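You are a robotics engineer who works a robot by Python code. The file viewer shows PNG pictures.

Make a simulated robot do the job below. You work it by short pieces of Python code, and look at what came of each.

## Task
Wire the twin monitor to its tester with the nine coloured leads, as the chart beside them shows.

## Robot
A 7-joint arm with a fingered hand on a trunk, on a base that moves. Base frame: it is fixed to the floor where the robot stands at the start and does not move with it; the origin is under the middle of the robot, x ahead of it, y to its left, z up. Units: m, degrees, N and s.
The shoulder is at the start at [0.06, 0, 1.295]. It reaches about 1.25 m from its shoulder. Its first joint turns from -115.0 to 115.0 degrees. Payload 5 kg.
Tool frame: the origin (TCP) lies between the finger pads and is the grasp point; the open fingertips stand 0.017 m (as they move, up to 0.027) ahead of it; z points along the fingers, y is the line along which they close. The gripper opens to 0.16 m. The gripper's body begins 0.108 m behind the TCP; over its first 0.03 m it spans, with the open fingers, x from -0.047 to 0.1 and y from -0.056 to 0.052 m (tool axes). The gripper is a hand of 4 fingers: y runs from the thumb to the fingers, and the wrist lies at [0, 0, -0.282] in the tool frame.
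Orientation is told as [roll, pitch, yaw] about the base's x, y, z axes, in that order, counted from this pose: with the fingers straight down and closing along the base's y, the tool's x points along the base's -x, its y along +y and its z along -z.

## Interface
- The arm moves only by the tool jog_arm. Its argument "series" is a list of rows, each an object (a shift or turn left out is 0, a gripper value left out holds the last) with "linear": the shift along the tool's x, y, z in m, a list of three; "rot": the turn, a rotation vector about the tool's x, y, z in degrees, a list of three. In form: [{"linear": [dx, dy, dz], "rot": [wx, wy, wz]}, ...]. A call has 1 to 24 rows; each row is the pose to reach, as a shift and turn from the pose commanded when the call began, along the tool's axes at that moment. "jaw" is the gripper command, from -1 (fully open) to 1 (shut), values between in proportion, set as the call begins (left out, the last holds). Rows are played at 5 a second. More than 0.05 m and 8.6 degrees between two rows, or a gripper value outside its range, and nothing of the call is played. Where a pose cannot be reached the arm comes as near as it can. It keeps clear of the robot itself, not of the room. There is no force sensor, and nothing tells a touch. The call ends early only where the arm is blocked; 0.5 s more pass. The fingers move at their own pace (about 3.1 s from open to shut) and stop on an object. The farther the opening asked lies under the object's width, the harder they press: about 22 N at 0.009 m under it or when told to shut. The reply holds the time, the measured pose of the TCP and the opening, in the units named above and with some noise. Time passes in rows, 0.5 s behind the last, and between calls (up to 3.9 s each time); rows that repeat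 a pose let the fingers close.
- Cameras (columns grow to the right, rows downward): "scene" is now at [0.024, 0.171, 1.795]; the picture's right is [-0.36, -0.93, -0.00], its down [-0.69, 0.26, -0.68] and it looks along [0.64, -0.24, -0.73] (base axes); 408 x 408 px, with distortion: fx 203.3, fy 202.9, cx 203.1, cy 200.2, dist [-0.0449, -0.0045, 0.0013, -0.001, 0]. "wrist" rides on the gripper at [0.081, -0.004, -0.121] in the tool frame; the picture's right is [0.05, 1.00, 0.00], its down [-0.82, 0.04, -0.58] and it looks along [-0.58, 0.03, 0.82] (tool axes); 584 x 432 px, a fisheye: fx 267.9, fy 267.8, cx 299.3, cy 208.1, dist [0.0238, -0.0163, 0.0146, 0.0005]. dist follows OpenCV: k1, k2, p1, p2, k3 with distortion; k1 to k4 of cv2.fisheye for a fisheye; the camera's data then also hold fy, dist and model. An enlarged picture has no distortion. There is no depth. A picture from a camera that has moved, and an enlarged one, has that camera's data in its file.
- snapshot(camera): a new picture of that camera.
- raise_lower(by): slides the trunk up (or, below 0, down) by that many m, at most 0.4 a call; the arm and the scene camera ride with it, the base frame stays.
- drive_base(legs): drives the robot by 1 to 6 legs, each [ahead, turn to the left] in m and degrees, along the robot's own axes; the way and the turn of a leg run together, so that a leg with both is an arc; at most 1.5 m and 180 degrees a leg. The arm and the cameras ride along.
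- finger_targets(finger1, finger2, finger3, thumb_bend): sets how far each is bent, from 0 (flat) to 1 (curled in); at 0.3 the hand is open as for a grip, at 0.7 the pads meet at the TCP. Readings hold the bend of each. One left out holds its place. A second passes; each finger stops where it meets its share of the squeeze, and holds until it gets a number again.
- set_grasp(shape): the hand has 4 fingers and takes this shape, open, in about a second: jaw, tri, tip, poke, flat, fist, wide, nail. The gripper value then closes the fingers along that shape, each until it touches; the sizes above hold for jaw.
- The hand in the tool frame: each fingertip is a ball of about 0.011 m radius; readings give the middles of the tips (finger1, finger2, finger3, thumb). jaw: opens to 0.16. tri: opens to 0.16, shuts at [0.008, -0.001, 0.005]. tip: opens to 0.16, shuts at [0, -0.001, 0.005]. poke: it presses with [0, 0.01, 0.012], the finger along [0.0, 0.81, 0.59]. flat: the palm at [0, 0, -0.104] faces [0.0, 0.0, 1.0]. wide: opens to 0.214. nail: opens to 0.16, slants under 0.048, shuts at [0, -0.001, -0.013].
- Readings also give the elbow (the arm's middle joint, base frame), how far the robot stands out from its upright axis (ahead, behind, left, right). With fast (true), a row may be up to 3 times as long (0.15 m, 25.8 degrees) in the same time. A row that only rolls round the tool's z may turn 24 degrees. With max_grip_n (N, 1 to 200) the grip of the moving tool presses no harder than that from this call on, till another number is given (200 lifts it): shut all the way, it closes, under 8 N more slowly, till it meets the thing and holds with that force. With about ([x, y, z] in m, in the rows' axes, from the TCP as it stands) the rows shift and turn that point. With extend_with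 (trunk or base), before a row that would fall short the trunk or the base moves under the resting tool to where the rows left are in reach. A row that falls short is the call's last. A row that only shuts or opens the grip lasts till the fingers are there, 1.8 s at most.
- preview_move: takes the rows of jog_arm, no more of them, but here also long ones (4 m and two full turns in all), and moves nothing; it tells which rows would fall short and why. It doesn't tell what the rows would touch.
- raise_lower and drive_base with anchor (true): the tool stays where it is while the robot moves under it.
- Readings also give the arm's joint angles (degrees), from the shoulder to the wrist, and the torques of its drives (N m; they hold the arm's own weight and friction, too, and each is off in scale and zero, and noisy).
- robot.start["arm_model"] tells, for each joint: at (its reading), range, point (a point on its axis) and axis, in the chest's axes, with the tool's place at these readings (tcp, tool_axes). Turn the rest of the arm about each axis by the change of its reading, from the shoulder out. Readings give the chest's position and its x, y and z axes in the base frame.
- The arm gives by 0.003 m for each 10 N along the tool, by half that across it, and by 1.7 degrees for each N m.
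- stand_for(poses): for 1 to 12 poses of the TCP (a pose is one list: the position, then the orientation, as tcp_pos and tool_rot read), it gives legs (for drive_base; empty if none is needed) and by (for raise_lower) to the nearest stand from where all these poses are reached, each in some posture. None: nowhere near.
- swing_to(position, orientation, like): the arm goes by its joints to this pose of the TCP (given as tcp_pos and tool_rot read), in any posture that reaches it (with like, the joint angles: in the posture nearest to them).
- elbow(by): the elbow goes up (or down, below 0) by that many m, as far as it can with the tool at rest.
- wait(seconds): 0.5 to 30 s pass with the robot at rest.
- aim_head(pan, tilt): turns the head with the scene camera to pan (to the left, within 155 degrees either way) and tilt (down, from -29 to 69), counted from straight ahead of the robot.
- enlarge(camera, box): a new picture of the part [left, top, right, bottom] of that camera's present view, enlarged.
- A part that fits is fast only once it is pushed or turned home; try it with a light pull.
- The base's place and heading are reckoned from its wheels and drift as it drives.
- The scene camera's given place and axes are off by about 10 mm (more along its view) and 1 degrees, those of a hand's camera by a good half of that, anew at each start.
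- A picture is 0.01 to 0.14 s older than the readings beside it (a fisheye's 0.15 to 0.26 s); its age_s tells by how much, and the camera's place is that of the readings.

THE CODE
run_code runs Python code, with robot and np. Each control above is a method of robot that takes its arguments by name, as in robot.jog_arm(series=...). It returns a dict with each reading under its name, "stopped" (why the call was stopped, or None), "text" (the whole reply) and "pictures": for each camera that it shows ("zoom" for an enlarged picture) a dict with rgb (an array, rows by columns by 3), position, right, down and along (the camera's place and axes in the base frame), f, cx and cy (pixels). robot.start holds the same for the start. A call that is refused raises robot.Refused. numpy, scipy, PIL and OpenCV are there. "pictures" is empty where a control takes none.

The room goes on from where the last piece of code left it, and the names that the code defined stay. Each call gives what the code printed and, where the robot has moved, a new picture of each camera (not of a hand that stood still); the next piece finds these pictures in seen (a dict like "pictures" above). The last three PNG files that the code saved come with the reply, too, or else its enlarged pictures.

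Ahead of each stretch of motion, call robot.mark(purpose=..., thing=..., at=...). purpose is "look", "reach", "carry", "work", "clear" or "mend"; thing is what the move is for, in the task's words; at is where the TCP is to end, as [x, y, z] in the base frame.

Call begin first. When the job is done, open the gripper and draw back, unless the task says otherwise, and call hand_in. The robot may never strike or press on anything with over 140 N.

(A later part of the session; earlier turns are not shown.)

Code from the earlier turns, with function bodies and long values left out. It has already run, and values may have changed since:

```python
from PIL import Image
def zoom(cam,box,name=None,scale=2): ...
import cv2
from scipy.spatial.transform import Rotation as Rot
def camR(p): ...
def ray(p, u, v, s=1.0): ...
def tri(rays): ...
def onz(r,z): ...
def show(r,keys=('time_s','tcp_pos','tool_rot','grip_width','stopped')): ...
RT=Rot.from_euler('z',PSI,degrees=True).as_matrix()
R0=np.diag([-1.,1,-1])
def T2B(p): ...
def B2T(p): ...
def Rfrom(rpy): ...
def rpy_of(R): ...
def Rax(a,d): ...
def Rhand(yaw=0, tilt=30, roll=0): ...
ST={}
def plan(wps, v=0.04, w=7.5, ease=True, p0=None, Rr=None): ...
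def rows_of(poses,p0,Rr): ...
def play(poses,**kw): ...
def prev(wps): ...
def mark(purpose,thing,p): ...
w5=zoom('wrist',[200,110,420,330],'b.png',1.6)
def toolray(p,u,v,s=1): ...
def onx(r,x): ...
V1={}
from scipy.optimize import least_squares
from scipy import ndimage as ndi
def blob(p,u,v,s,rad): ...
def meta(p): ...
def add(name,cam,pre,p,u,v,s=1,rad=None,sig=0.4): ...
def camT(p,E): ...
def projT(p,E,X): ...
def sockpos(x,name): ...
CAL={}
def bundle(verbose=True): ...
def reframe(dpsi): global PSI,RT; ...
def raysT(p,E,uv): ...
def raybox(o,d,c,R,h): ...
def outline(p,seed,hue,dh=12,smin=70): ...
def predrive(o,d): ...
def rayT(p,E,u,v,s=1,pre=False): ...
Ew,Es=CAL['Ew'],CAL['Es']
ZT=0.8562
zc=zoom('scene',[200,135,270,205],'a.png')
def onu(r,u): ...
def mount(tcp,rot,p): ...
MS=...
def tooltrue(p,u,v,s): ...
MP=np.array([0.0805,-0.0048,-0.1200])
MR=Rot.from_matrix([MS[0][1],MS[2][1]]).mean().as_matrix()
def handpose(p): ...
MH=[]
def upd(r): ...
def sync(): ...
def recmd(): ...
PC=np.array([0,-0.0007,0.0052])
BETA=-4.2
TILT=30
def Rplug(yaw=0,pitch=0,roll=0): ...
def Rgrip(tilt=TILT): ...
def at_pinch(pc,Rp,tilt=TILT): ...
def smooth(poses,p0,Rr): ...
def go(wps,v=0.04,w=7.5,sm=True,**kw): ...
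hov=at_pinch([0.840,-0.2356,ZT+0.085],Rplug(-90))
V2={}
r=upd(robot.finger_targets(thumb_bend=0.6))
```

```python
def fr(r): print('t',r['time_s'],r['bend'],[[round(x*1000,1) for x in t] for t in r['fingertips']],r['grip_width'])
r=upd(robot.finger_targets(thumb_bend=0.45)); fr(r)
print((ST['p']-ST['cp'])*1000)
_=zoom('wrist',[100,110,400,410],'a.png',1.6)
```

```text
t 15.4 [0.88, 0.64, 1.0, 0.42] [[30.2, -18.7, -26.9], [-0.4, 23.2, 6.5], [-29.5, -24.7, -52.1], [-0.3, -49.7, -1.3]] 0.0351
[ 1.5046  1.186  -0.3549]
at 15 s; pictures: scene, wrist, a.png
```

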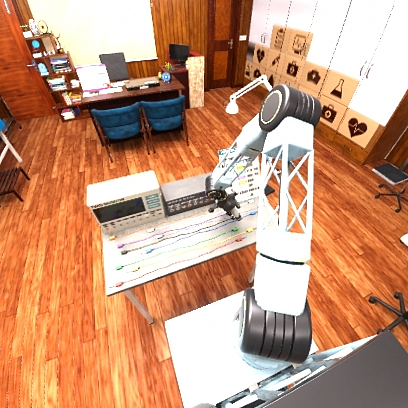

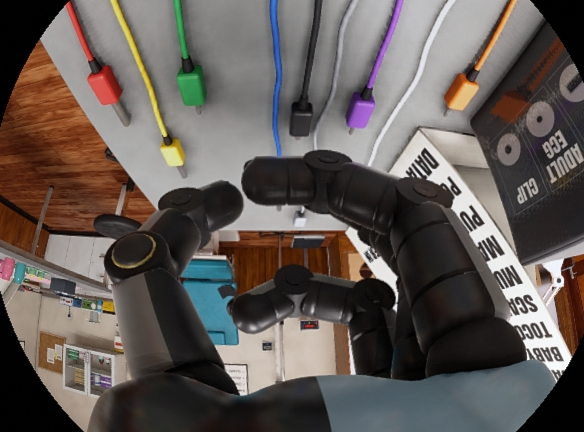

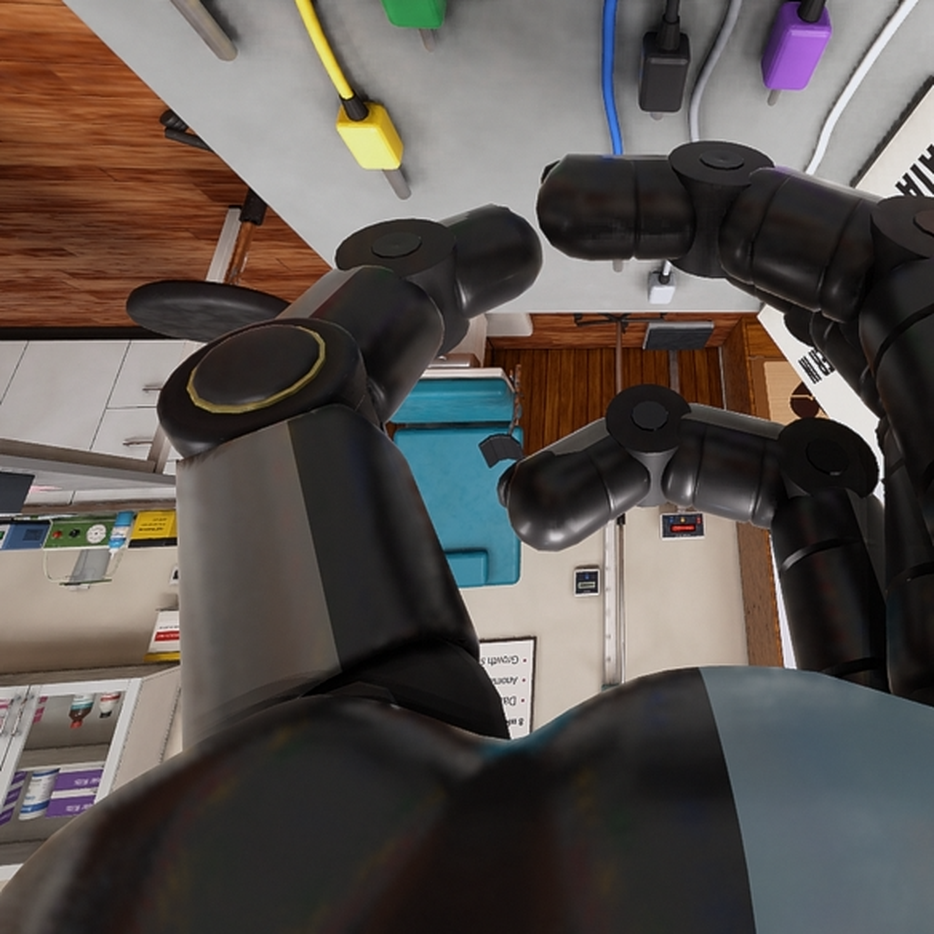

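```python
print('chart top', (lambda o,d:o+d*(-0.246-o[1])/d[1])(*rayT(zc,Es,208,188,2)))
r=upd(robot.finger_targets(thumb_bend=0.28)); fr(r)
_=zoom('wrist',[60,110,360,410],'a.png',1.6)
```

```text
chart top [ 1.1153 -0.246   1.1562]
t 16.7 [0.88, 0.64, 1.0, 0.32] [[30.2, -18.7, -26.9], [-0.4, 23.2, 6.5], [-29.5, -24.7, -52.1], [-0.4, -78.2, 7.1]] 0.0592
at 17 s; pictures: scene, wrist, a.png
```

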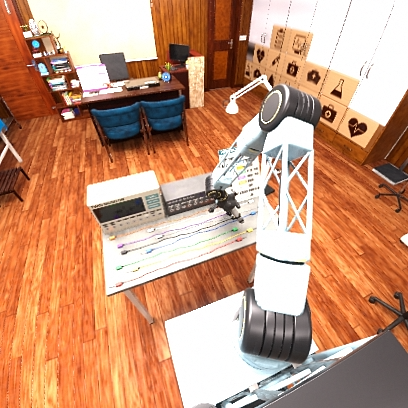

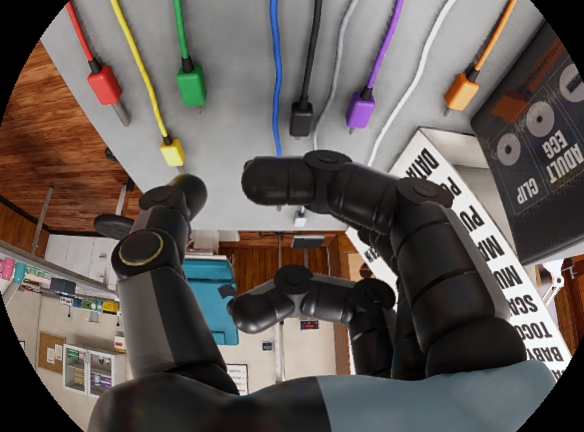

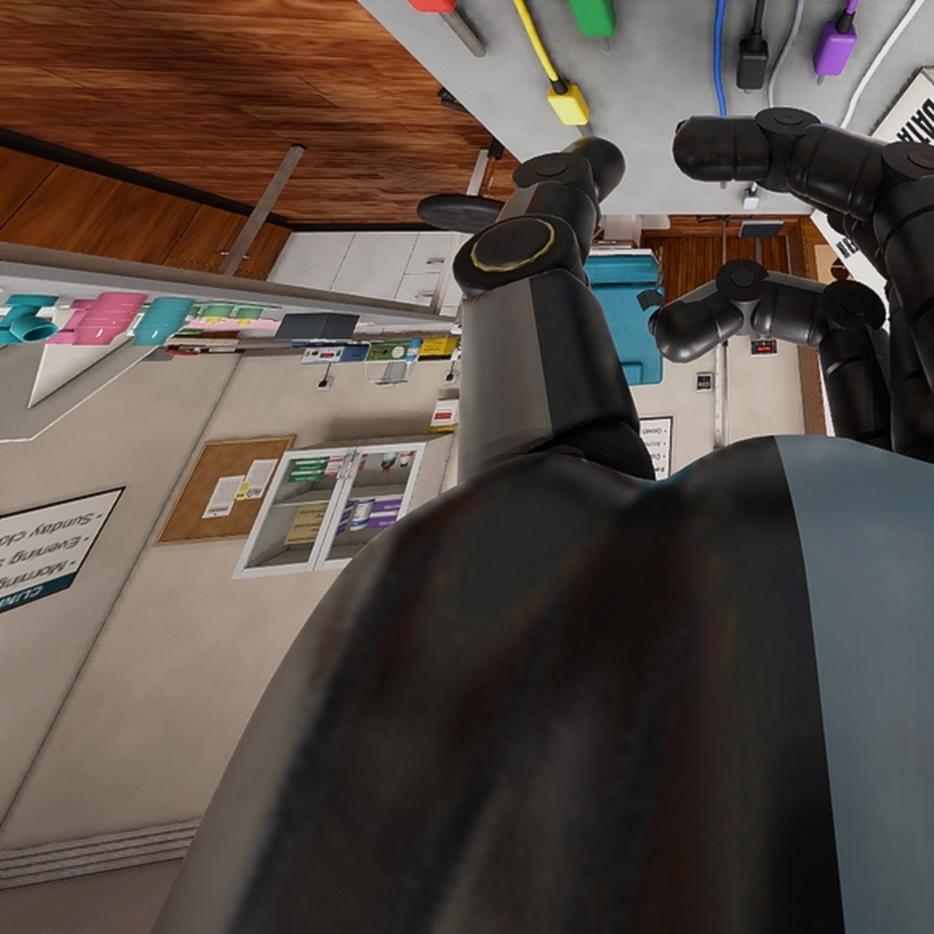

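```python
r=upd(robot.finger_targets(thumb_bend=0.63)); fr(r)
for i in range(2):
    r=upd(robot.wait(seconds=0.8)); fr(r)
_=zoom('wrist',[130,110,400,380],'a.png',1.6)
```

```text
t 18.0 [0.88, 0.64, 1.0, 0.34] [[30.2, -18.7, -26.9], [-0.4, 23.2, 6.5], [-29.5, -24.7, -52.1], [-0.2, -41.6, 10.5]] 0.0374
t 18.8 [0.88, 0.64, 1.0, 0.35] [[30.2, -18.7, -26.9], [-0.4, 23.2, 6.5], [-29.5, -24.7, -52.1], [0.3, -37.9, 8.2]] 0.035
t 19.6 [0.88, 0.64, 1.0, 0.36] [[30.2, -18.7, -26.9], [-0.4, 23.2, 6.5], [-29.5, -24.7, -52.1], [-0.6, -34.4, 6.8]] 0.0319
at 20 s; pictures: scene, wrist, a.png
```

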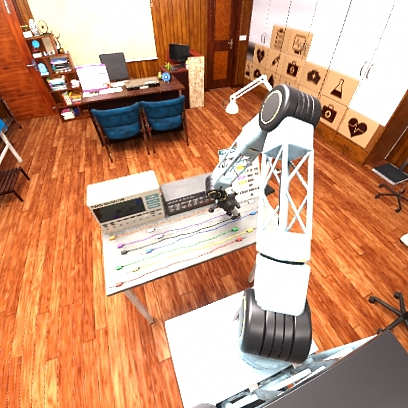

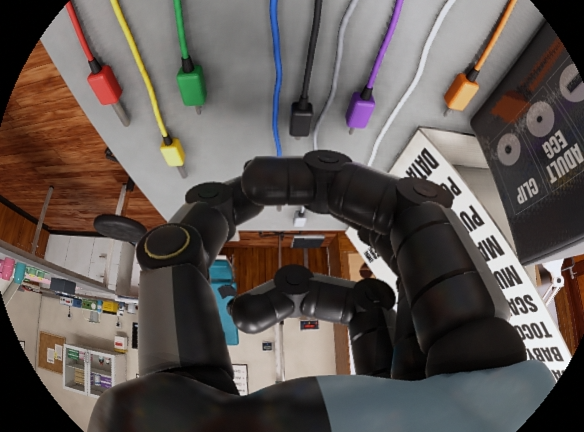

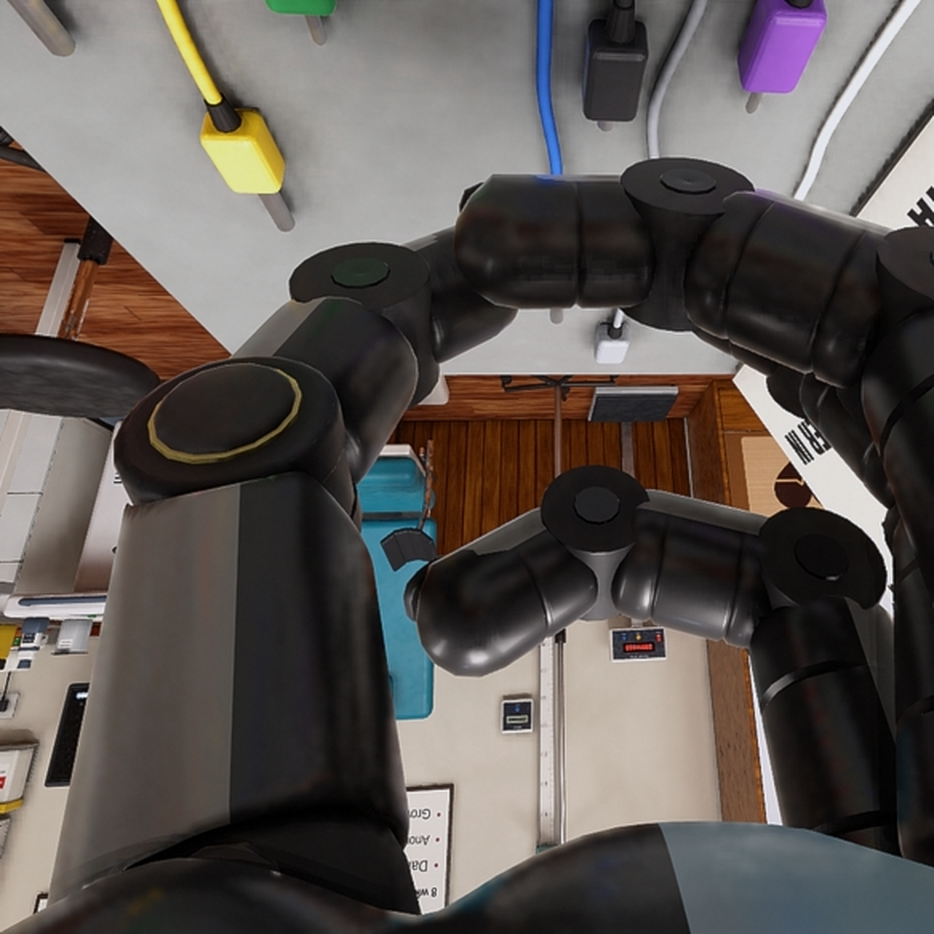

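```python
sync(); print(ST['p'],(ST['p']-ST['cp'])*1000)
V2={}
V2['plugs']=zoom('wrist',[270,45,390,165],'a.png',1.6)
V2['tes']=zoom('wrist',[440,50,584,194],'b.png',1.6)
V2['left']=zoom('wrist',[80,45,220,185],'c.png',1.6)
V2['full']=ST['pic']
print(np.mean([m[0] for m in MH],0),np.array([m[0] for m in MH]))
```

```text
[ 0.8419 -0.2318  0.9454] [ 1.6067  1.2024 -0.3551]
[ 0.0813 -0.0022 -0.1199] [[ 0.0801 -0.0018 -0.1195]
 [ 0.0814 -0.0022 -0.1199]
 [ 0.0816 -0.0023 -0.1199]
 [ 0.0816 -0.0022 -0.1199]
 [ 0.0816 -0.0022 -0.1199]
 [ 0.0816 -0.0022 -0.1199]
 [ 0.0816 -0.0022 -0.1199]]
at 20 s; pictures: a.png, b.png, c.png
```

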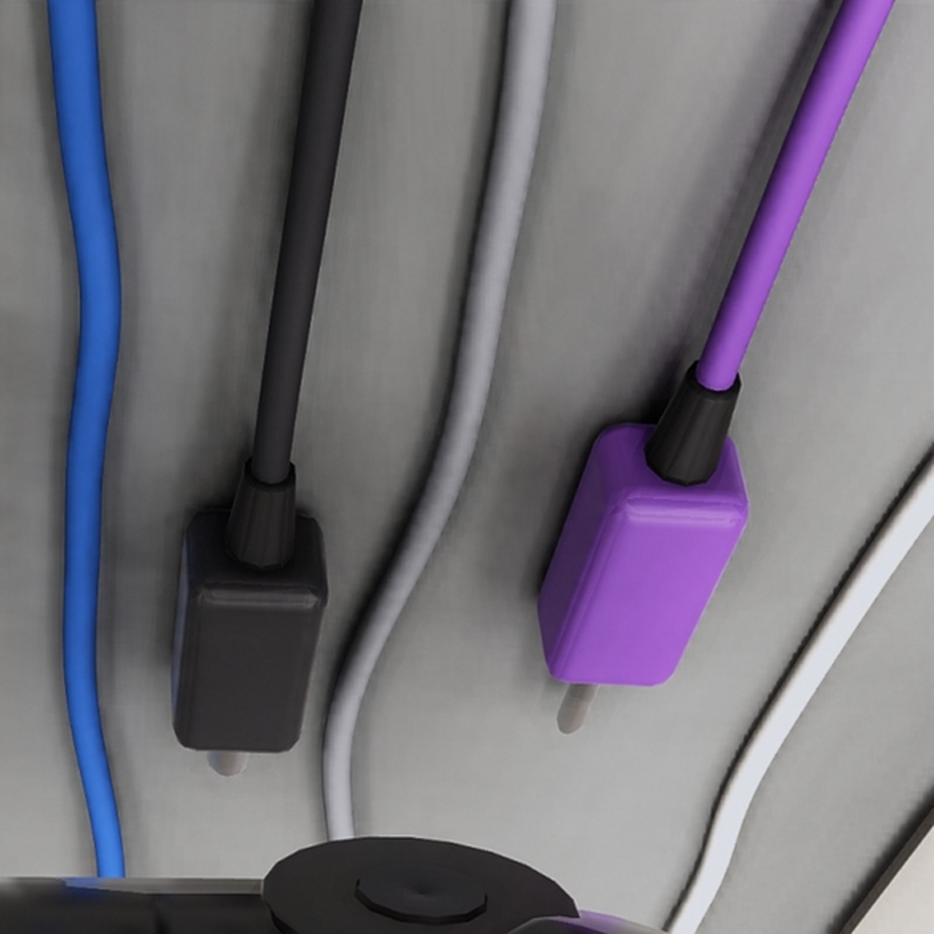

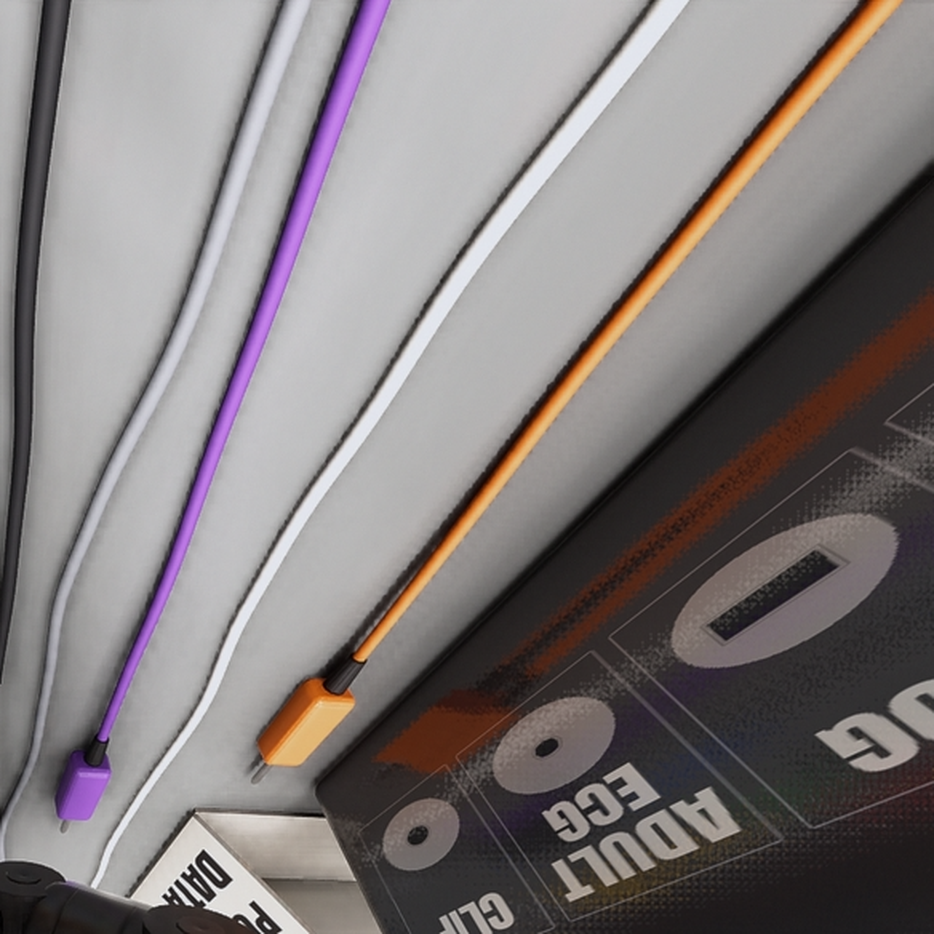

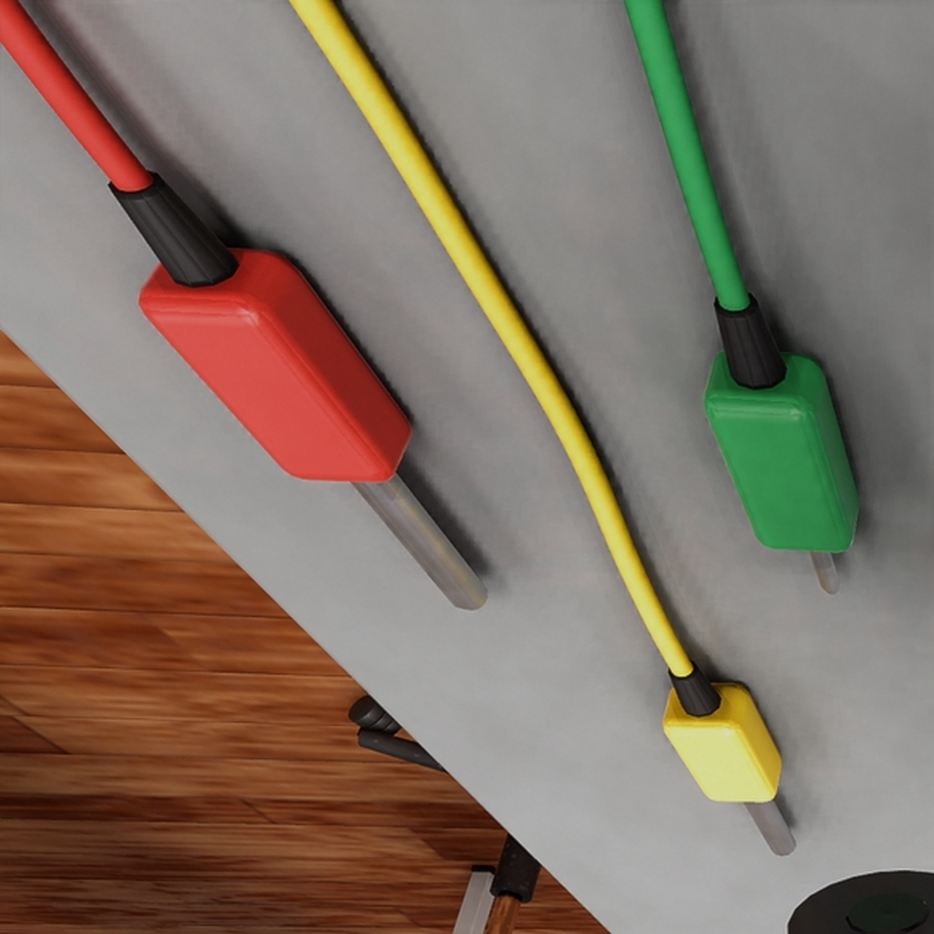

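```python
add('T6','w',0,V2['tes'],779,596,1.6,sig=1.0); add('T7','w',0,V2['tes'],546,748,1.6,sig=0.7); add('T8','w',0,V2['tes'],417,835,1.6,sig=0.7)
add('Jblack','w',0,V2['plugs'],272,470,1.6,sig=1); add('Jpurple','w',0,V2['plugs'],716,377,1.6,sig=1)
add('Jred','w',0,V2['left'],132,183,1.6,sig=1); add('Jgreen','w',0,V2['left'],735,302,1.6,sig=1); add('Jyellow','w',0,V2['left'],682,671,1.6,sig=1)
bundle()
def camtool(): 
    E=CAL['Ew']; return MP+MR@E[:3]
print(camtool())
```

```text
rms 0.6065229504833708
Ew [-0.0053 -0.0003 -0.008   0.0092  0.0206 -0.0031] +- [0.0007 0.0028 0.0013 0.0016 0.0025 0.0015]
Es [-0.0048 -0.0032 -0.0196  0.0037 -0.009  -0.0109] +- [0.0034 0.0028 0.0018 0.0023 0.003  0.0022]
drift [-0.0014  0.0024 -0.0041] +- [0.0006 0.0014 0.0011]
M [0.9916 0.3046 0.913  0.0039] +- [0.0019 0.0007 0.0027 0.003 ]
T [ 0.9931 -0.0564  0.9126  0.0029] +- [0.0012 0.0005 0.0029 0.003 ]
pitch [0.0361] +- [0.0001]
{'Jblack': array([ 0.8449, -0.22  ,  0.8677]), 'Jblue': array([ 0.8324, -0.3415,  0.8684]), 'Jgreen': array([ 0.7681, -0.1867,  0.8679]), 'Jgrey': array([ 0.8656, -0.4142,  0.8678]), 'Jpurple': array([ 0.8876, -0.2052,  0.8682]), 'Jred': array([ 0.7013, -0.1782,  0.8678]), 'Jyellow': array([ 0.7334, -0.2613,  0.8678])}
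[('T6', 'w', 0, array([-0.2, -3. ])), ('T6', 'w', 0, array([-2.9,  0.7])), ('T7', 'w', 0, array([ 3.9, -0.2]))]
[ 0.0851 -0.0104 -0.1264]
at 20 s; pictures: none, as the robot has not moved
```

```python
from PIL import ImageDraw
def draw(p,name,E=None,pts=(),lines=(),scale=1.6):
    E=CAL['Ew'] if E is None else E
    im=Image.fromarray(p['rgb']); im=im.resize((int(im.width*scale),int(im.height*scale)),Image.LANCZOS); d=ImageDraw.Draw(im)
    for X,c in lines:
        uv=(projT(p,E,X)+.5)*scale-.5; d.line([tuple(a) for a in uv],fill=c,width=1)
    for X,c in pts:
        for a in (projT(p,E,X)+.5)*scale-.5: d.ellipse([a[0]-1,a[1]-1,a[0]+1,a[1]+1],fill=c)
    im.save(name)
def ballring(p,E,c,rad):
    o,_=camT(p,E); d=c-o; L=np.linalg.norm(d); d/=L
    a=np.cross(d,[0,0,1.]);a/=np.linalg.norm(a);b=np.cross(d,a); t=np.linspace(0,2*np.pi,40)
    return c-d*rad*rad/L+rad*np.sqrt(1-(rad/L)**2)*(np.outer(np.cos(t),a)+np.outer(np.sin(t),b))
def tipsT(r=None):
    r=ST['r'] if r is None else r
    return np.array([ST['p']+ST['R']@np.array(t) for t in r['fingertips']])
vf=zoom('wrist',[200,140,400,340])
draw(vf,'a.png',lines=[(ballring(vf,CAL['Ew'],c,0.011),'red') for c in tipsT()])
Hp,HR=handpose(w5)
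draw(w5,'b.png',lines=[(ballring(w5,CAL['Ew'],Hp+HR@np.array(c),0.011),'red') for c in [[0.0298, -0.0214, -0.0164], [0.0003, 0.025, 0.0072], [-0.0302, -0.0208, -0.0165], [-0.0001, -0.0264, 0.0038]]])
```

```text
at 20 s; pictures: a.png, b.png
```

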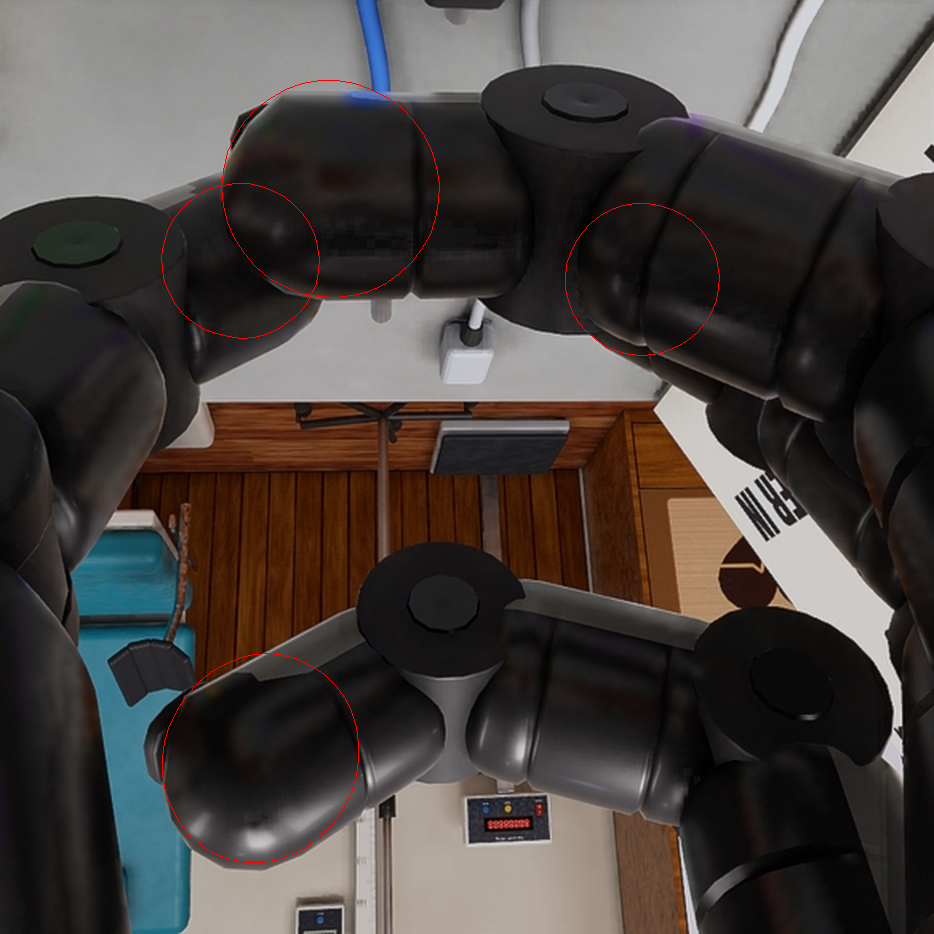

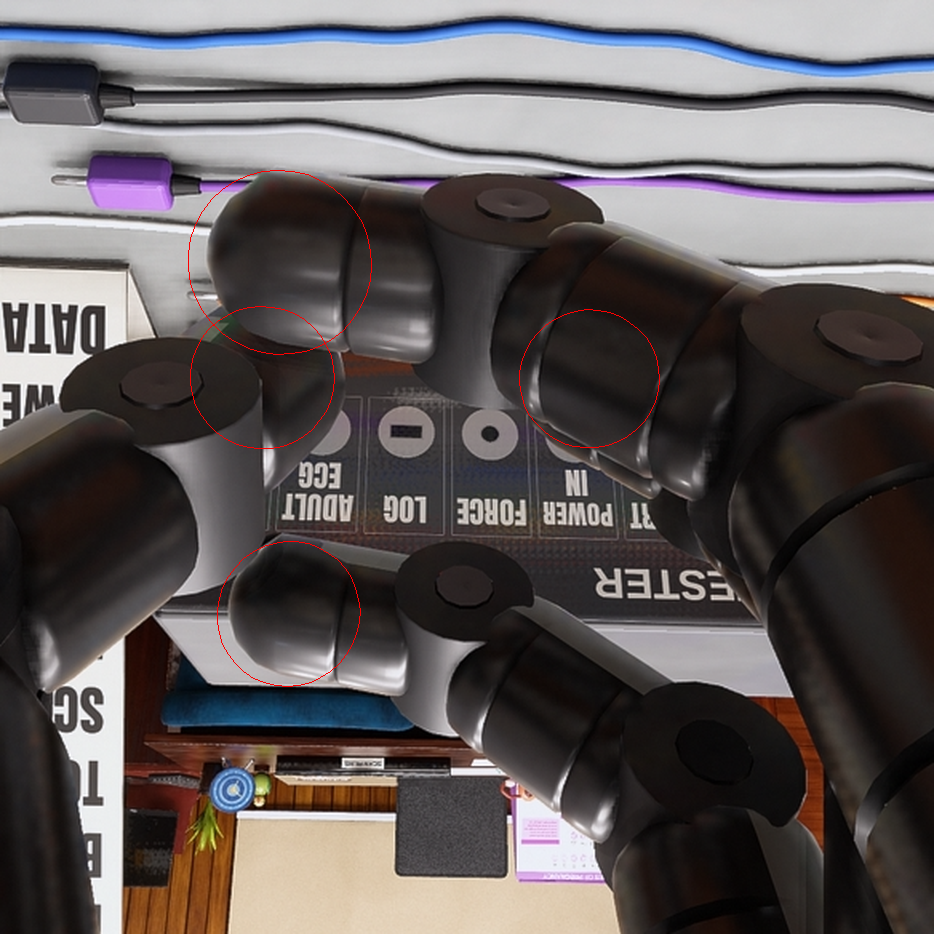

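```python
from scipy.spatial import ConvexHull
DIM=np.array([0.028,0.016,0.014]); RR=0.0025
def fib(n):
    i=np.arange(n)+.5; z=1-2*i/n; a=np.pi*(1+5**.5)*i; s=np.sqrt(1-z*z); return np.c_[s*np.cos(a),s*np.sin(a),z]
SPH=fib(700)
def bodypts(dim=None,rr=None):
    dim=DIM if dim is None else dim; rr=RR if rr is None else rr
    return np.sign(SPH)*(dim/2-rr)+SPH*rr
PIN=dict(red=(0.030,0.00635),blue=(0.030,0.00635),yellow=(0.030,0.00635),green=(0.014,0.003),purple=(0.014,0.003),orange=(0.014,0.0035),black=(0.009,0.0055),white=(0.009,0.0055),grey=(0.010,0.012))
TH=np.linspace(0,2*np.pi,24,endpoint=False)
def ring(x,r): return np.c_[np.full(24,x),r*np.cos(TH),r*np.sin(TH)]
def pinpts(col):
    L,D=PIN[col]; x0=DIM[0]/2
    if col=='grey': return np.array([[x,y,z] for x in(x0,x0+L) for y in(-D/2,D/2) for z in(-0.00225,0.00225)])
    return np.r_[ring(x0,D/2),ring(x0+L-0.001,D/2),ring(x0+L,D/2-0.0008)]
def relpts(): return np.r_[ring(-DIM[0]/2,0.004),ring(-DIM[0]/2-0.010,0.0028)]
def hull(p,E,c,R,P):
    uv=projT(p,E,c+P@R.T); h=ConvexHull(uv).vertices; return P[h],uv[h]
def samples(p,E,c,R,P,step=4):
    Ph,uv=hull(p,E,c,R,P); Ph=np.r_[Ph,Ph[:1]]; uv=np.r_[uv,uv[:1]]
    s=np.r_[0,np.cumsum(np.linalg.norm(np.diff(uv,axis=0),axis=1))]; t=np.arange(0,s[-1],step)
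    f=lambda A,t:np.c_[tuple(np.interp(t%s[-1],s,A[:,k]) for k in range(A.shape[1]))]
    X=f(Ph,t); U=f(uv,t); T=f(uv,t+1.5)-f(uv,t-1.5); T/=np.linalg.norm(T,axis=1)[:,None]
    return X,U,np.c_[T[:,1],-T[:,0]]
def inside(U,poly,m=2):
    poly=poly.astype(np.float32); return np.array([cv2.pointPolygonTest(poly,(float(a),float(b)),True)>-m for a,b in U])
def edges(lab,U,N,k):
    t=np.arange(-k-1,k+1.01,0.5); xy=U[:,None,:]+N[:,None,:]*t[None,:,None]
    prof=np.stack([ndi.map_coordinates(lab[...,ch],[xy[...,1],xy[...,0]],order=1,mode='nearest') for ch in range(3)],-1)
    g=np.linalg.norm(prof[:,4:]-prof[:,:-4],axis=2); tt=t[2:-2]
    gw=g*np.exp(-0.5*(tt/(0.9*k))**2); j=np.clip(gw.argmax(1),1,len(tt)-2); i=np.arange(len(U))
    a,b,c=g[i,j-1],g[i,j],g[i,j+1]; off=np.clip(0.5*(a-c)/np.minimum(a-2*b+c,-1e-6),-1,1)
    return tt[j]+0.5*off,b
def labof(p):
    l=cv2.cvtColor(p['rgb'].astype(np.float32)/255,cv2.COLOR_RGB2LAB); l[...,1:]*=1.5
    return cv2.GaussianBlur(l,(0,0),0.8)
def fitplug(ps,col,c,R,sig=(5e-3,5e-3,5e-4,0.3,0.3,10),ks=(14,9,5,3,2.5),pivot=(0,0,0),occ=None,usepin=True,E=None,c0=None,R0_=None,quiet=False):
    # sig: priors on shift (plug axes, m) and turn (deg, about pivot)
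    ps=ps if isinstance(ps,list) else [ps]; Es_=[(CAL['Ew'] if abs(p['position'][2]-1.795)>0.2 else CAL['Es']) if E is None else E for p in ps]
    labs=[labof(p) for p in ps]; piv=np.array(pivot,float); sig=np.array(sig,float); sc=np.array([1e-3]*3+[1.]*3)
    def pose(x):
        x=x*sc; Rn=R@Rot.from_rotvec(np.radians(x[3:])).as_matrix(); return c+R@(piv+x[:3])-Rn@piv,Rn
    x=np.zeros(6); B=bodypts()
    for k in ks:
        cc,Rc=pose(x); data=[]
        for p,E_,lab in zip(ps,Es_,labs):
            hb=hull(p,E_,cc,Rc,B)[1]; hr=hull(p,E_,cc,Rc,relpts())[1]; hp=hull(p,E_,cc,Rc,pinpts(col))[1]
            X,U,N=samples(p,E_,cc,Rc,B); m=~inside(U,hr,3); wt=np.ones(len(U))
            if usepin:
                X2,U2,N2=samples(p,E_,cc,Rc,pinpts(col)); m=np.r_[m,~inside(U2,hb,4)]; X=np.r_[X,X2];U=np.r_[U,U2];N=np.r_[N,N2]; wt=np.r_[wt,np.full(len(U2),0.5)]
            H,W=lab.shape[:2]; m&=(U[:,0]>3)&(U[:,1]>3)&(U[:,0]<W-4)&(U[:,1]<H-4)
            if occ is not None: m&=~occ(p,X,U)
            X,U,N,wt=X[m],U[m],N[m],wt[m]; d,g=edges(lab,U,N,k); wt=wt*np.clip(g/12,0,1)
            data.append((p,E_,X,U+N*d[:,None],N,wt))
        def res(x):
            cc,Rc=pose(x); o=[]
            for p,E_,X,Q,N,wt in data:
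                e=((projT(p,E_,cc+X@Rc.T)-Q)*N).sum(1); s_=max(0.7,k/5)
                o.append(0.5*wt*np.sign(e)*np.sqrt(np.log1p((e/s_)**2))*s_)
            return np.r_[np.concatenate(o),x*sc/sig]
        s=least_squares(res,x); x=s.x
    cc,Rc=pose(x)
    e=np.concatenate([((projT(p,E_,cc+X@Rc.T)-Q)*N).sum(1) for p,E_,X,Q,N,wt in data])
    if not quiet: print(col,'c',cc,'ypr',Rot.from_matrix(Rc).as_euler('ZYX',degrees=True).round(2),'dx',x.round(2),'sd',np.sqrt(np.diag(np.linalg.inv(s.jac.T@s.jac))).round(2),'med %.2f inl %.2f n %d'%(np.median(np.abs(e)),np.mean(np.abs(e)<1.2),len(e)))
    return cc,Rc
def pluglines(p,col,c,R,E=None,colr='cyan'):
    E=CAL['Ew'] if E is None else E; out=[]
    for P in (bodypts(),pinpts(col),relpts()):
        h=hull(p,E,c,R,P)[0]; out.append((c+np.r_[h,h[:1]]@R.T,colr))
    return out
ZT=0.8608; PL={}
for col,p in [('black',V2['plugs']),('purple',V2['plugs']),('red',V2['left']),('green',V2['left']),('yellow',V2['left'])]:
    J=CAL['free']['J'+col]; PL[col+'R']=fitplug(p,col,np.array([J[0],J[1]-0.024,ZT+0.007]),Rplug(-90),sig=(5e-3,5e-3,3e-3,0.3,0.3,10))
draw(V2['plugs'],'a.png',lines=sum([pluglines(V2['plugs'],c,*PL[c+'R']) for c in('black','purple')],[]))
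draw(V2['left'],'b.png',lines=sum([pluglines(V2['left'],c,*PL[c+'R']) for c in('red','green','yellow')],[]))
```

```text
black c [ 0.8452 -0.2475  0.8641] ypr [-89.91  -0.     0.02] dx [ 3.58  0.35 -3.67  0.02 -0.    0.09] sd [1.09 0.19 0.95 0.29 0.3  0.48] med 0.44 inl 0.87 n 111
purple c [ 0.8893 -0.2329  0.8641] ypr [-90.17   0.01   0.01] dx [ 3.7   1.66 -3.74  0.01  0.01 -0.17] sd [0.53 0.26 0.54 0.29 0.29 0.4 ] med 0.19 inl 0.96 n 126
red c [ 0.6983 -0.2057  0.863 ] ypr [-88.18  -0.03   0.01] dx [ 3.42 -2.99 -4.85  0.01 -0.03  1.82] sd [0.49 0.52 0.61 0.3  0.29 0.41] med 0.30 inl 0.98 n 163
green c [ 0.7667 -0.2137  0.8639] ypr [-89.89   0.01  -0.01] dx [ 3.04 -1.4  -3.88 -0.01  0.01  0.11] sd [0.67 0.31 0.79 0.29 0.3  0.59] med 0.16 inl 0.98 n 96
yellow c [ 0.7321 -0.2885  0.8651] ypr [-89.83   0.04  -0.01] dx [ 3.2  -1.33 -2.66 -0.01  0.04  0.17] sd [1.67 0.78 1.21 0.3  0.29 0.7 ] med 0.18 inl 1.00 n 74
at 20 s; pictures: a.png, b.png
```

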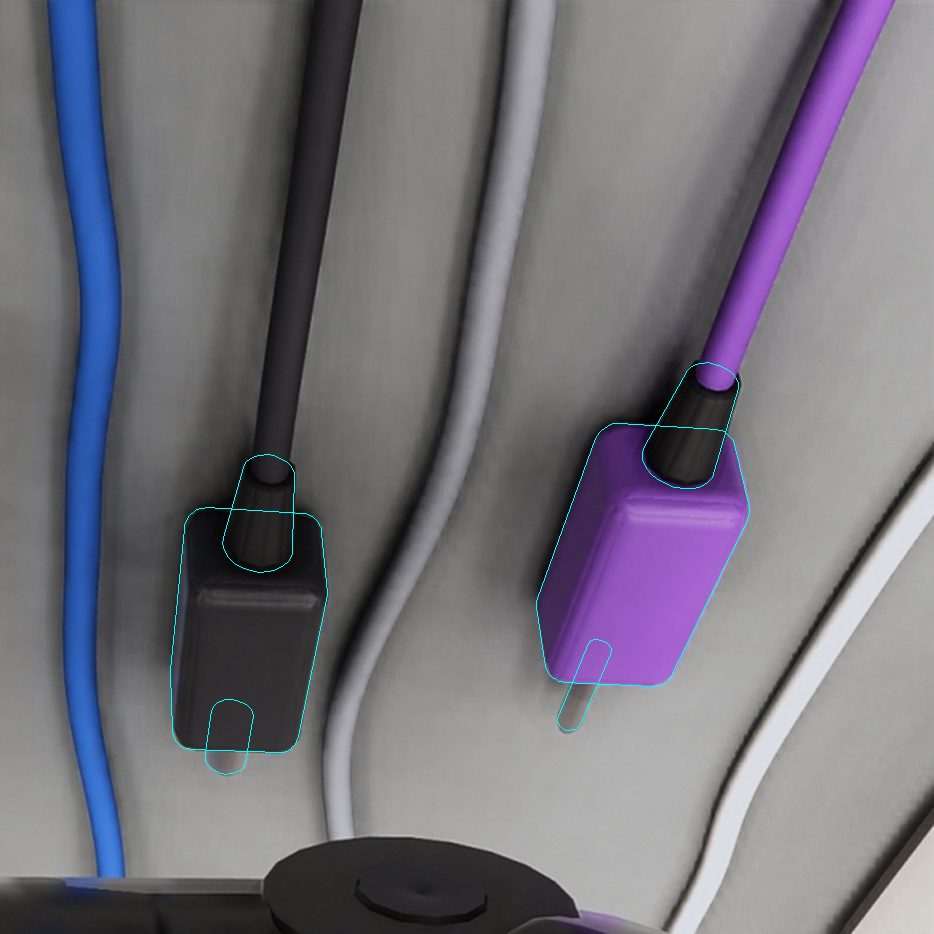

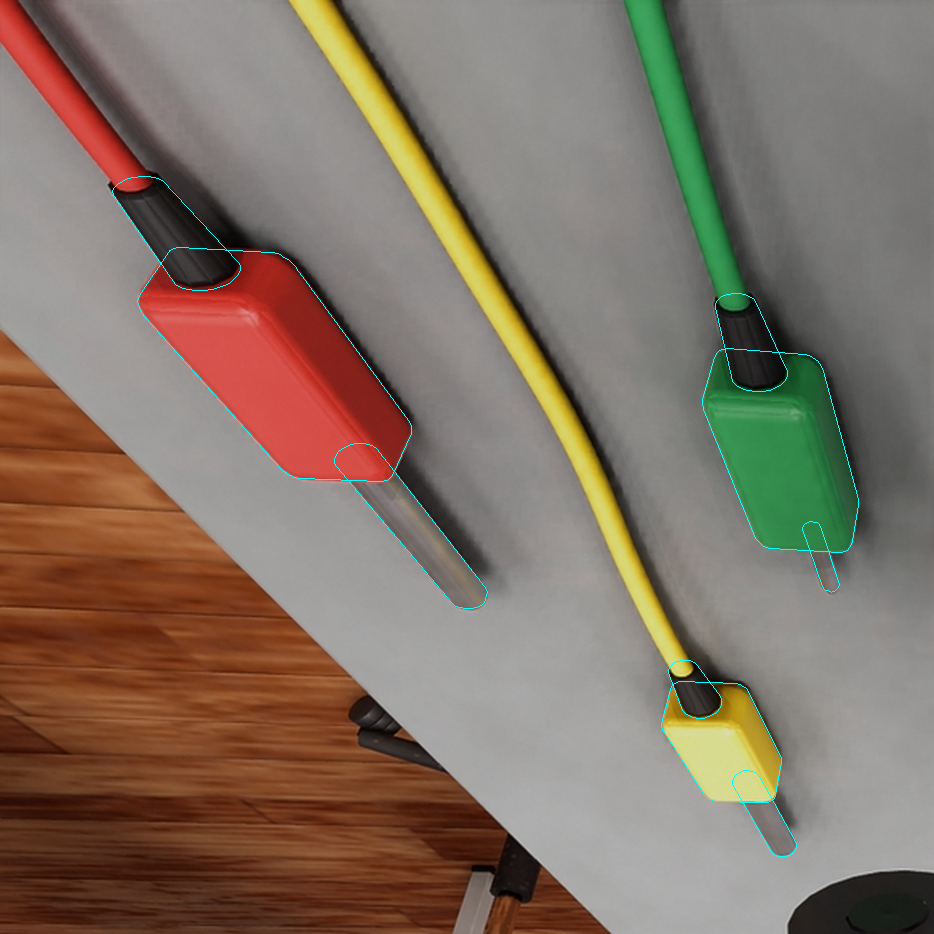

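```python
def edgepts(p,col,c,R,k=3):
    E=CAL['Ew']; hr=hull(p,E,c,R,relpts())[1]
    X,U,N=samples(p,E,c,R,bodypts(),2); m=~inside(U,hr,4); U,N=U[m],N[m]
    d,g=edges(labof(p),U,N,k); m=g>8; return (U+N*d[:,None])[m]
DS=[]
for col,p in [('purple',V2['plugs']),('red',V2['left']),('green',V2['left']),('yellow',V2['left'])]:
    J=CAL['free']['J'+col]
    a=fitplug(V1['plugs'],col,np.array([J[0],J[1]-0.024,ZT+0.007]),PL[col+'R'][1],sig=(5e-3,5e-3,3e-3,0.3,0.3,3),ks=(6,4,3))
    DS.append([(p,edgepts(p,col,*PL[col+'R'])),(V1['plugs'],edgepts(V1['plugs'],col,*a)),a[0]])
def res(x):
    o=[]
    for i,D in enumerate(DS):
        c=x[4+4*i:7+4*i]*1e-3; R=Rplug(x[7+4*i])
        for p,Q in D[:2]:
            oo,d=raysT(p,CAL['Ew'],Q); o.append((raybox(oo,d,c,R,(x[:3]/2-x[3])*1e-3)-x[3]*1e-3)*6000)
    return np.concatenate(o)
x0=np.r_[28,16,14,2.5,np.concatenate([np.r_[D[2]*1e3,-90] for D in DS])]
s=least_squares(res,x0,loss='cauchy',f_scale=0.7,diff_step=1e-6); print(s.x[:4],s.x[4:].reshape(-1,4),np.median(np.abs(s.fun)))
```

```text
purple c [ 0.8889 -0.2297  0.8672] ypr [-90.37   0.01   0.  ] dx [ 0.46  1.31 -0.62 -0.01  0.01 -0.2 ] sd [1.12 2.85 2.18 0.3  0.3  2.25] med 0.41 inl 0.93 n 40
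red c [ 0.7037 -0.2032  0.8638] ypr [-88.41  -0.02   0.03] dx [ 0.99  2.38 -4.03  0.02  0.01 -0.23] sd [0.48 0.6  1.34 0.3  0.3  0.43] med 0.23 inl 0.99 n 111
green c [ 0.77   -0.2114  0.8654] ypr [-90.15   0.02  -0.  ] dx [ 0.74  1.86 -2.43  0.    0.01 -0.26] sd [0.8  1.53 2.03 0.3  0.3  1.27] med 0.41 inl 1.00 n 61
yellow c [ 0.7352 -0.2873  0.865 ] ypr [-89.84   0.07   0.  ] dx [ 1.96  1.83 -2.84  0.01  0.03 -0.02] sd [1.07 0.9  1.5  0.3  0.3  0.55] med 0.20 inl 1.00 n 99
[27.9406 16.0132 13.9129  3.263 ] [[ 887.4467 -229.1249  868.1608  -89.9172]
 [ 702.0163 -202.215   867.4682  -88.3464]
 [ 768.1428 -210.7279  867.7486  -90.0011]
 [ 733.5697 -285.4762  867.66    -89.8218]] 0.28022288669836587
at 20 s; pictures: none, as the robot has not moved
```

```python
RR=0.0032; ZT=0.8607; ZP=ZT+0.007
PL['blackR']=fitplug(V2['plugs'],'black',np.array([0.8449,-0.244,ZP]),Rplug(-90),sig=(5e-3,5e-3,3e-3,0.3,0.3,10))
PL['blackR']=fitplug(V2['plugs'],'black',np.array([0.8449,-0.244,ZP]),Rplug(-90),sig=(5e-3,5e-3,2e-4,0.3,0.3,10))
r=upd(robot.finger_targets(finger2=0.68)); fr(r)
r=upd(robot.wait(seconds=0.8)); fr(r)
```

```text
black c [ 0.8449 -0.2455  0.8663] ypr [-89.8   -0.02   0.03] dx [ 1.45  0.04 -1.4   0.03 -0.02  0.2 ] sd [1.11 0.18 0.96 0.29 0.3  0.51] med 0.43 inl 0.91 n 109
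black c [ 0.8447 -0.2438  0.8677] ypr [-89.31  -0.     0.04] dx [-0.16 -0.21 -0.03  0.04 -0.    0.69] sd [0.27 0.08 0.2  0.29 0.29 0.45] med 0.69 inl 0.84 n 110
t 20.9 [0.88, 0.68, 1.0, 0.39] [[30.2, -18.7, -26.9], [-0.1, 14.3, 6.3], [-29.5, -24.7, -52.1], [0.6, -27.2, 2.5]] 0.0281
t 21.7 [0.88, 0.68, 1.0, 0.41] [[30.2, -18.7, -26.9], [-0.1, 14.3, 6.3], [-29.5, -24.7, -52.1], [0.0, -22.7, -0.5]] 0.0254
at 22 s; pictures: scene, wrist
```

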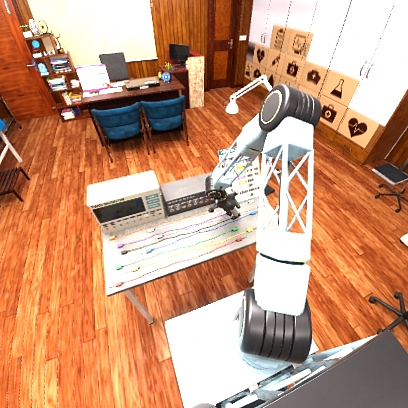

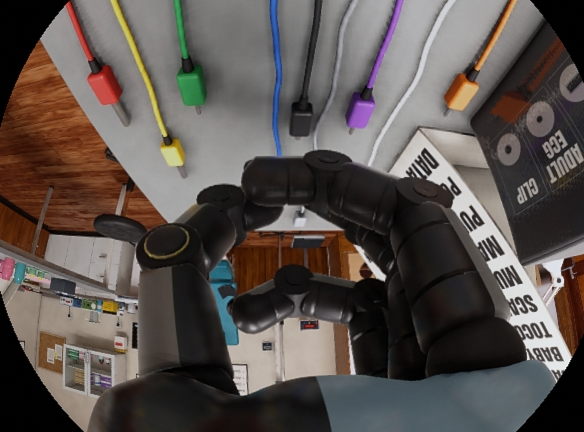

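```python
r=upd(robot.jog_arm(series=[{'linear':[0,0,0]}],jaw=0.625)); fr(r); print(r['shape'])
```

```text
t 24.4 [0.06, 0.67, 0.06, 0.62] [[30.1, 119.0, -8.4], [0.3, 17.8, 4.9], [-30.6, 118.5, -8.1], [0.1, -27.2, 2.8]] 0.0279
tip
at 24 s; pictures: scene, wrist
```

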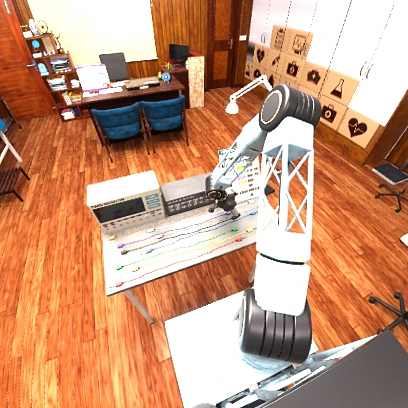

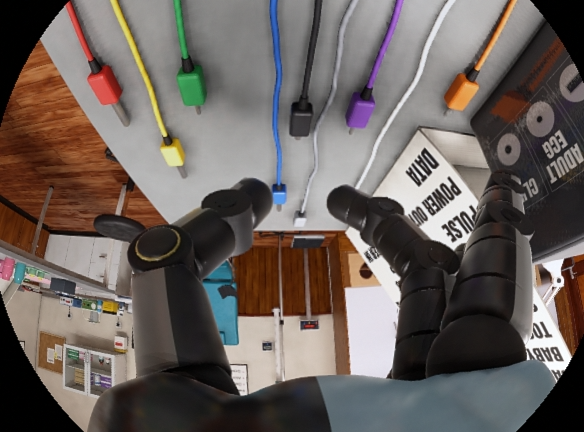

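```python
vp=zoom('wrist',[130,90,470,330],'a.png',1.6)
print(meta(vp))
```

```text
{'position': array([ 0.8006, -0.2335,  1.0083]), 'right': array([ 0.9968, -0.0724,  0.0358]), 'down': array([-0.0625, -0.4102,  0.9099]), 'along': array([-0.0511, -0.9092, -0.4133]), 'f': 369.2, 'cx': 290.3, 'cy': 288.0, 'age_s': 0.199}
at 24 s; pictures: a.png
```

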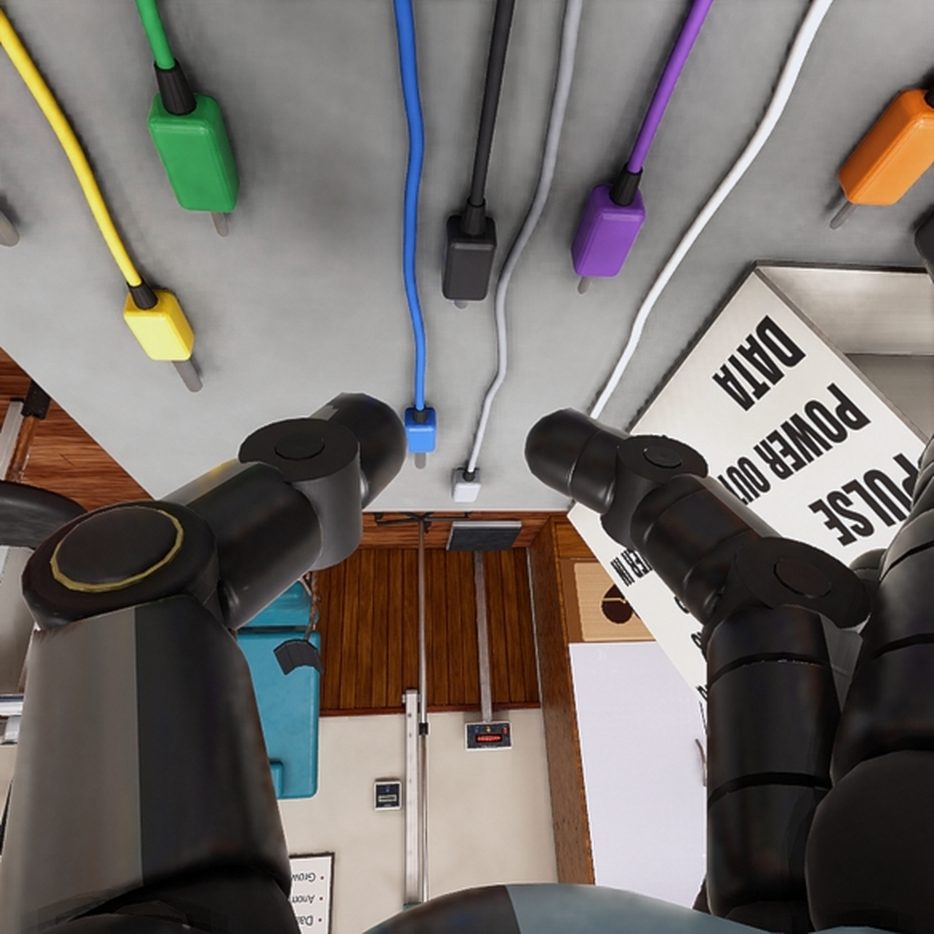

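```python
Ew=CAL['Ew']
for nm,uv,x in [('thumb IP',(298,447),0.015),('thumb MCP',(115,547),0.018),('f2 DIP',(662,456),0.0125),('f2 PIP',(800,578),0.013)]:
    print(nm,onx(tooltrue(vp,*uv,1.6),x))
r=upd(robot.finger_targets(finger1=0.87,finger2=0.68,finger3=1.0)); fr(r)
r=upd(robot.wait(seconds=3)); fr(r)
```

```text
thumb IP [ 0.015  -0.0391 -0.0226]
thumb MCP [ 0.018  -0.0597 -0.0573]
f2 DIP [ 0.0125  0.0412 -0.0158]
f2 PIP [ 0.013   0.0547 -0.0536]
t 25.7 [0.32, 0.68, 0.32, 0.62] [[30.5, 83.6, 9.7], [-0.4, 14.7, 5.7], [-29.7, 84.2, 9.8], [-0.3, -28.4, 3.5]] 0.1014
t 28.7 [0.75, 0.68, 0.78, 0.63] [[30.5, -4.3, 2.2], [-0.4, 14.7, 5.7], [-30.0, -11.9, -2.3], [-0.3, -28.4, 3.5]] 0.024
at 29 s; pictures: scene, wrist
```

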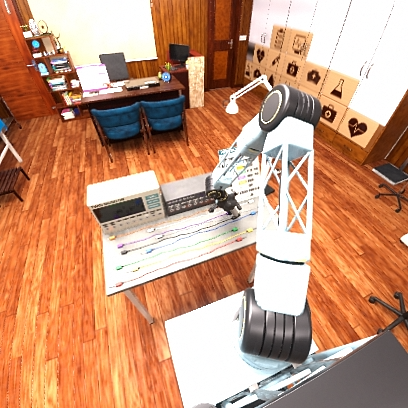

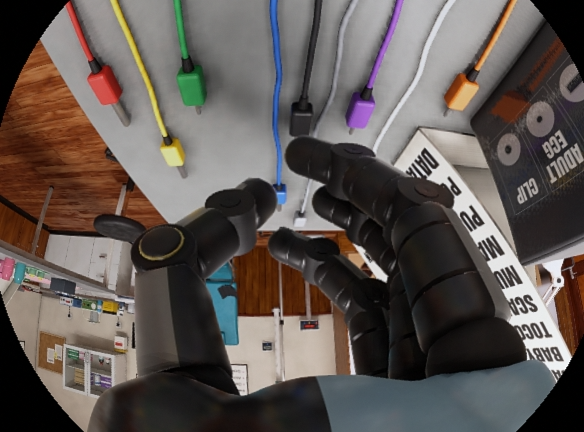

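```python
r=upd(robot.wait(seconds=3)); fr(r)
THUMB=np.array([0,-0.0284,0.0035]); BETA=-3.3
PC=THUMB+np.array([0,0.0183,0.0011])   # plug axis when gripped
PP=np.array([-0.009,0,0.0042])         # pinch point in the plug's frame
def grasp_pose(c,R,side=0,up=0,tilt=TILT,pp=None):
    pp=PP if pp is None else pp
    return at_pinch(c+R@(pp+np.array([0,side,0]))+[0,0,up],R,tilt)
c,R=PL['blackR']; R=Rplug(-89.7)
recmd()
g=grasp_pose(c,R,side=-0.003,up=0.003)
mark('reach','black lead, tester end',g[0])
r=go([grasp_pose(c,R,side=-0.003,up=0.025),g+(0.008,)],v=0.02); fr(r)
def pinchzoom(name='a.png',box=(235,150,355,270),scale=1.6): return zoom('wrist',list(box),name,scale)
z=pinchzoom(); draw(z,'a.png',lines=pluglines(z,'black',c,R))
print(tipsT()[:,2]-ZT-0.011)
```

```text
t 31.7 [0.87, 0.68, 0.93, 0.63] [[29.6, -17.6, -24.2], [-0.4, 14.7, 5.7], [-29.8, -26.3, -37.4], [-0.3, -28.4, 3.5]] 0.0278
t 33.4 pos [ 0.8503 -0.233   0.8821] err mm [-1.1 -0.8  2.8] deg [ 0.02 -0.1  -0.22] stopped None
t 33.4 [0.87, 0.68, 1.0, 0.38] [[29.6, -17.6, -24.2], [-0.4, 14.7, 5.7], [-29.8, -25.2, -52.0], [-0.3, -28.4, 3.5]] 0.0273
[0.0156 0.0065 0.069  0.0061]
at 33 s; pictures: scene, wrist, a.png
```

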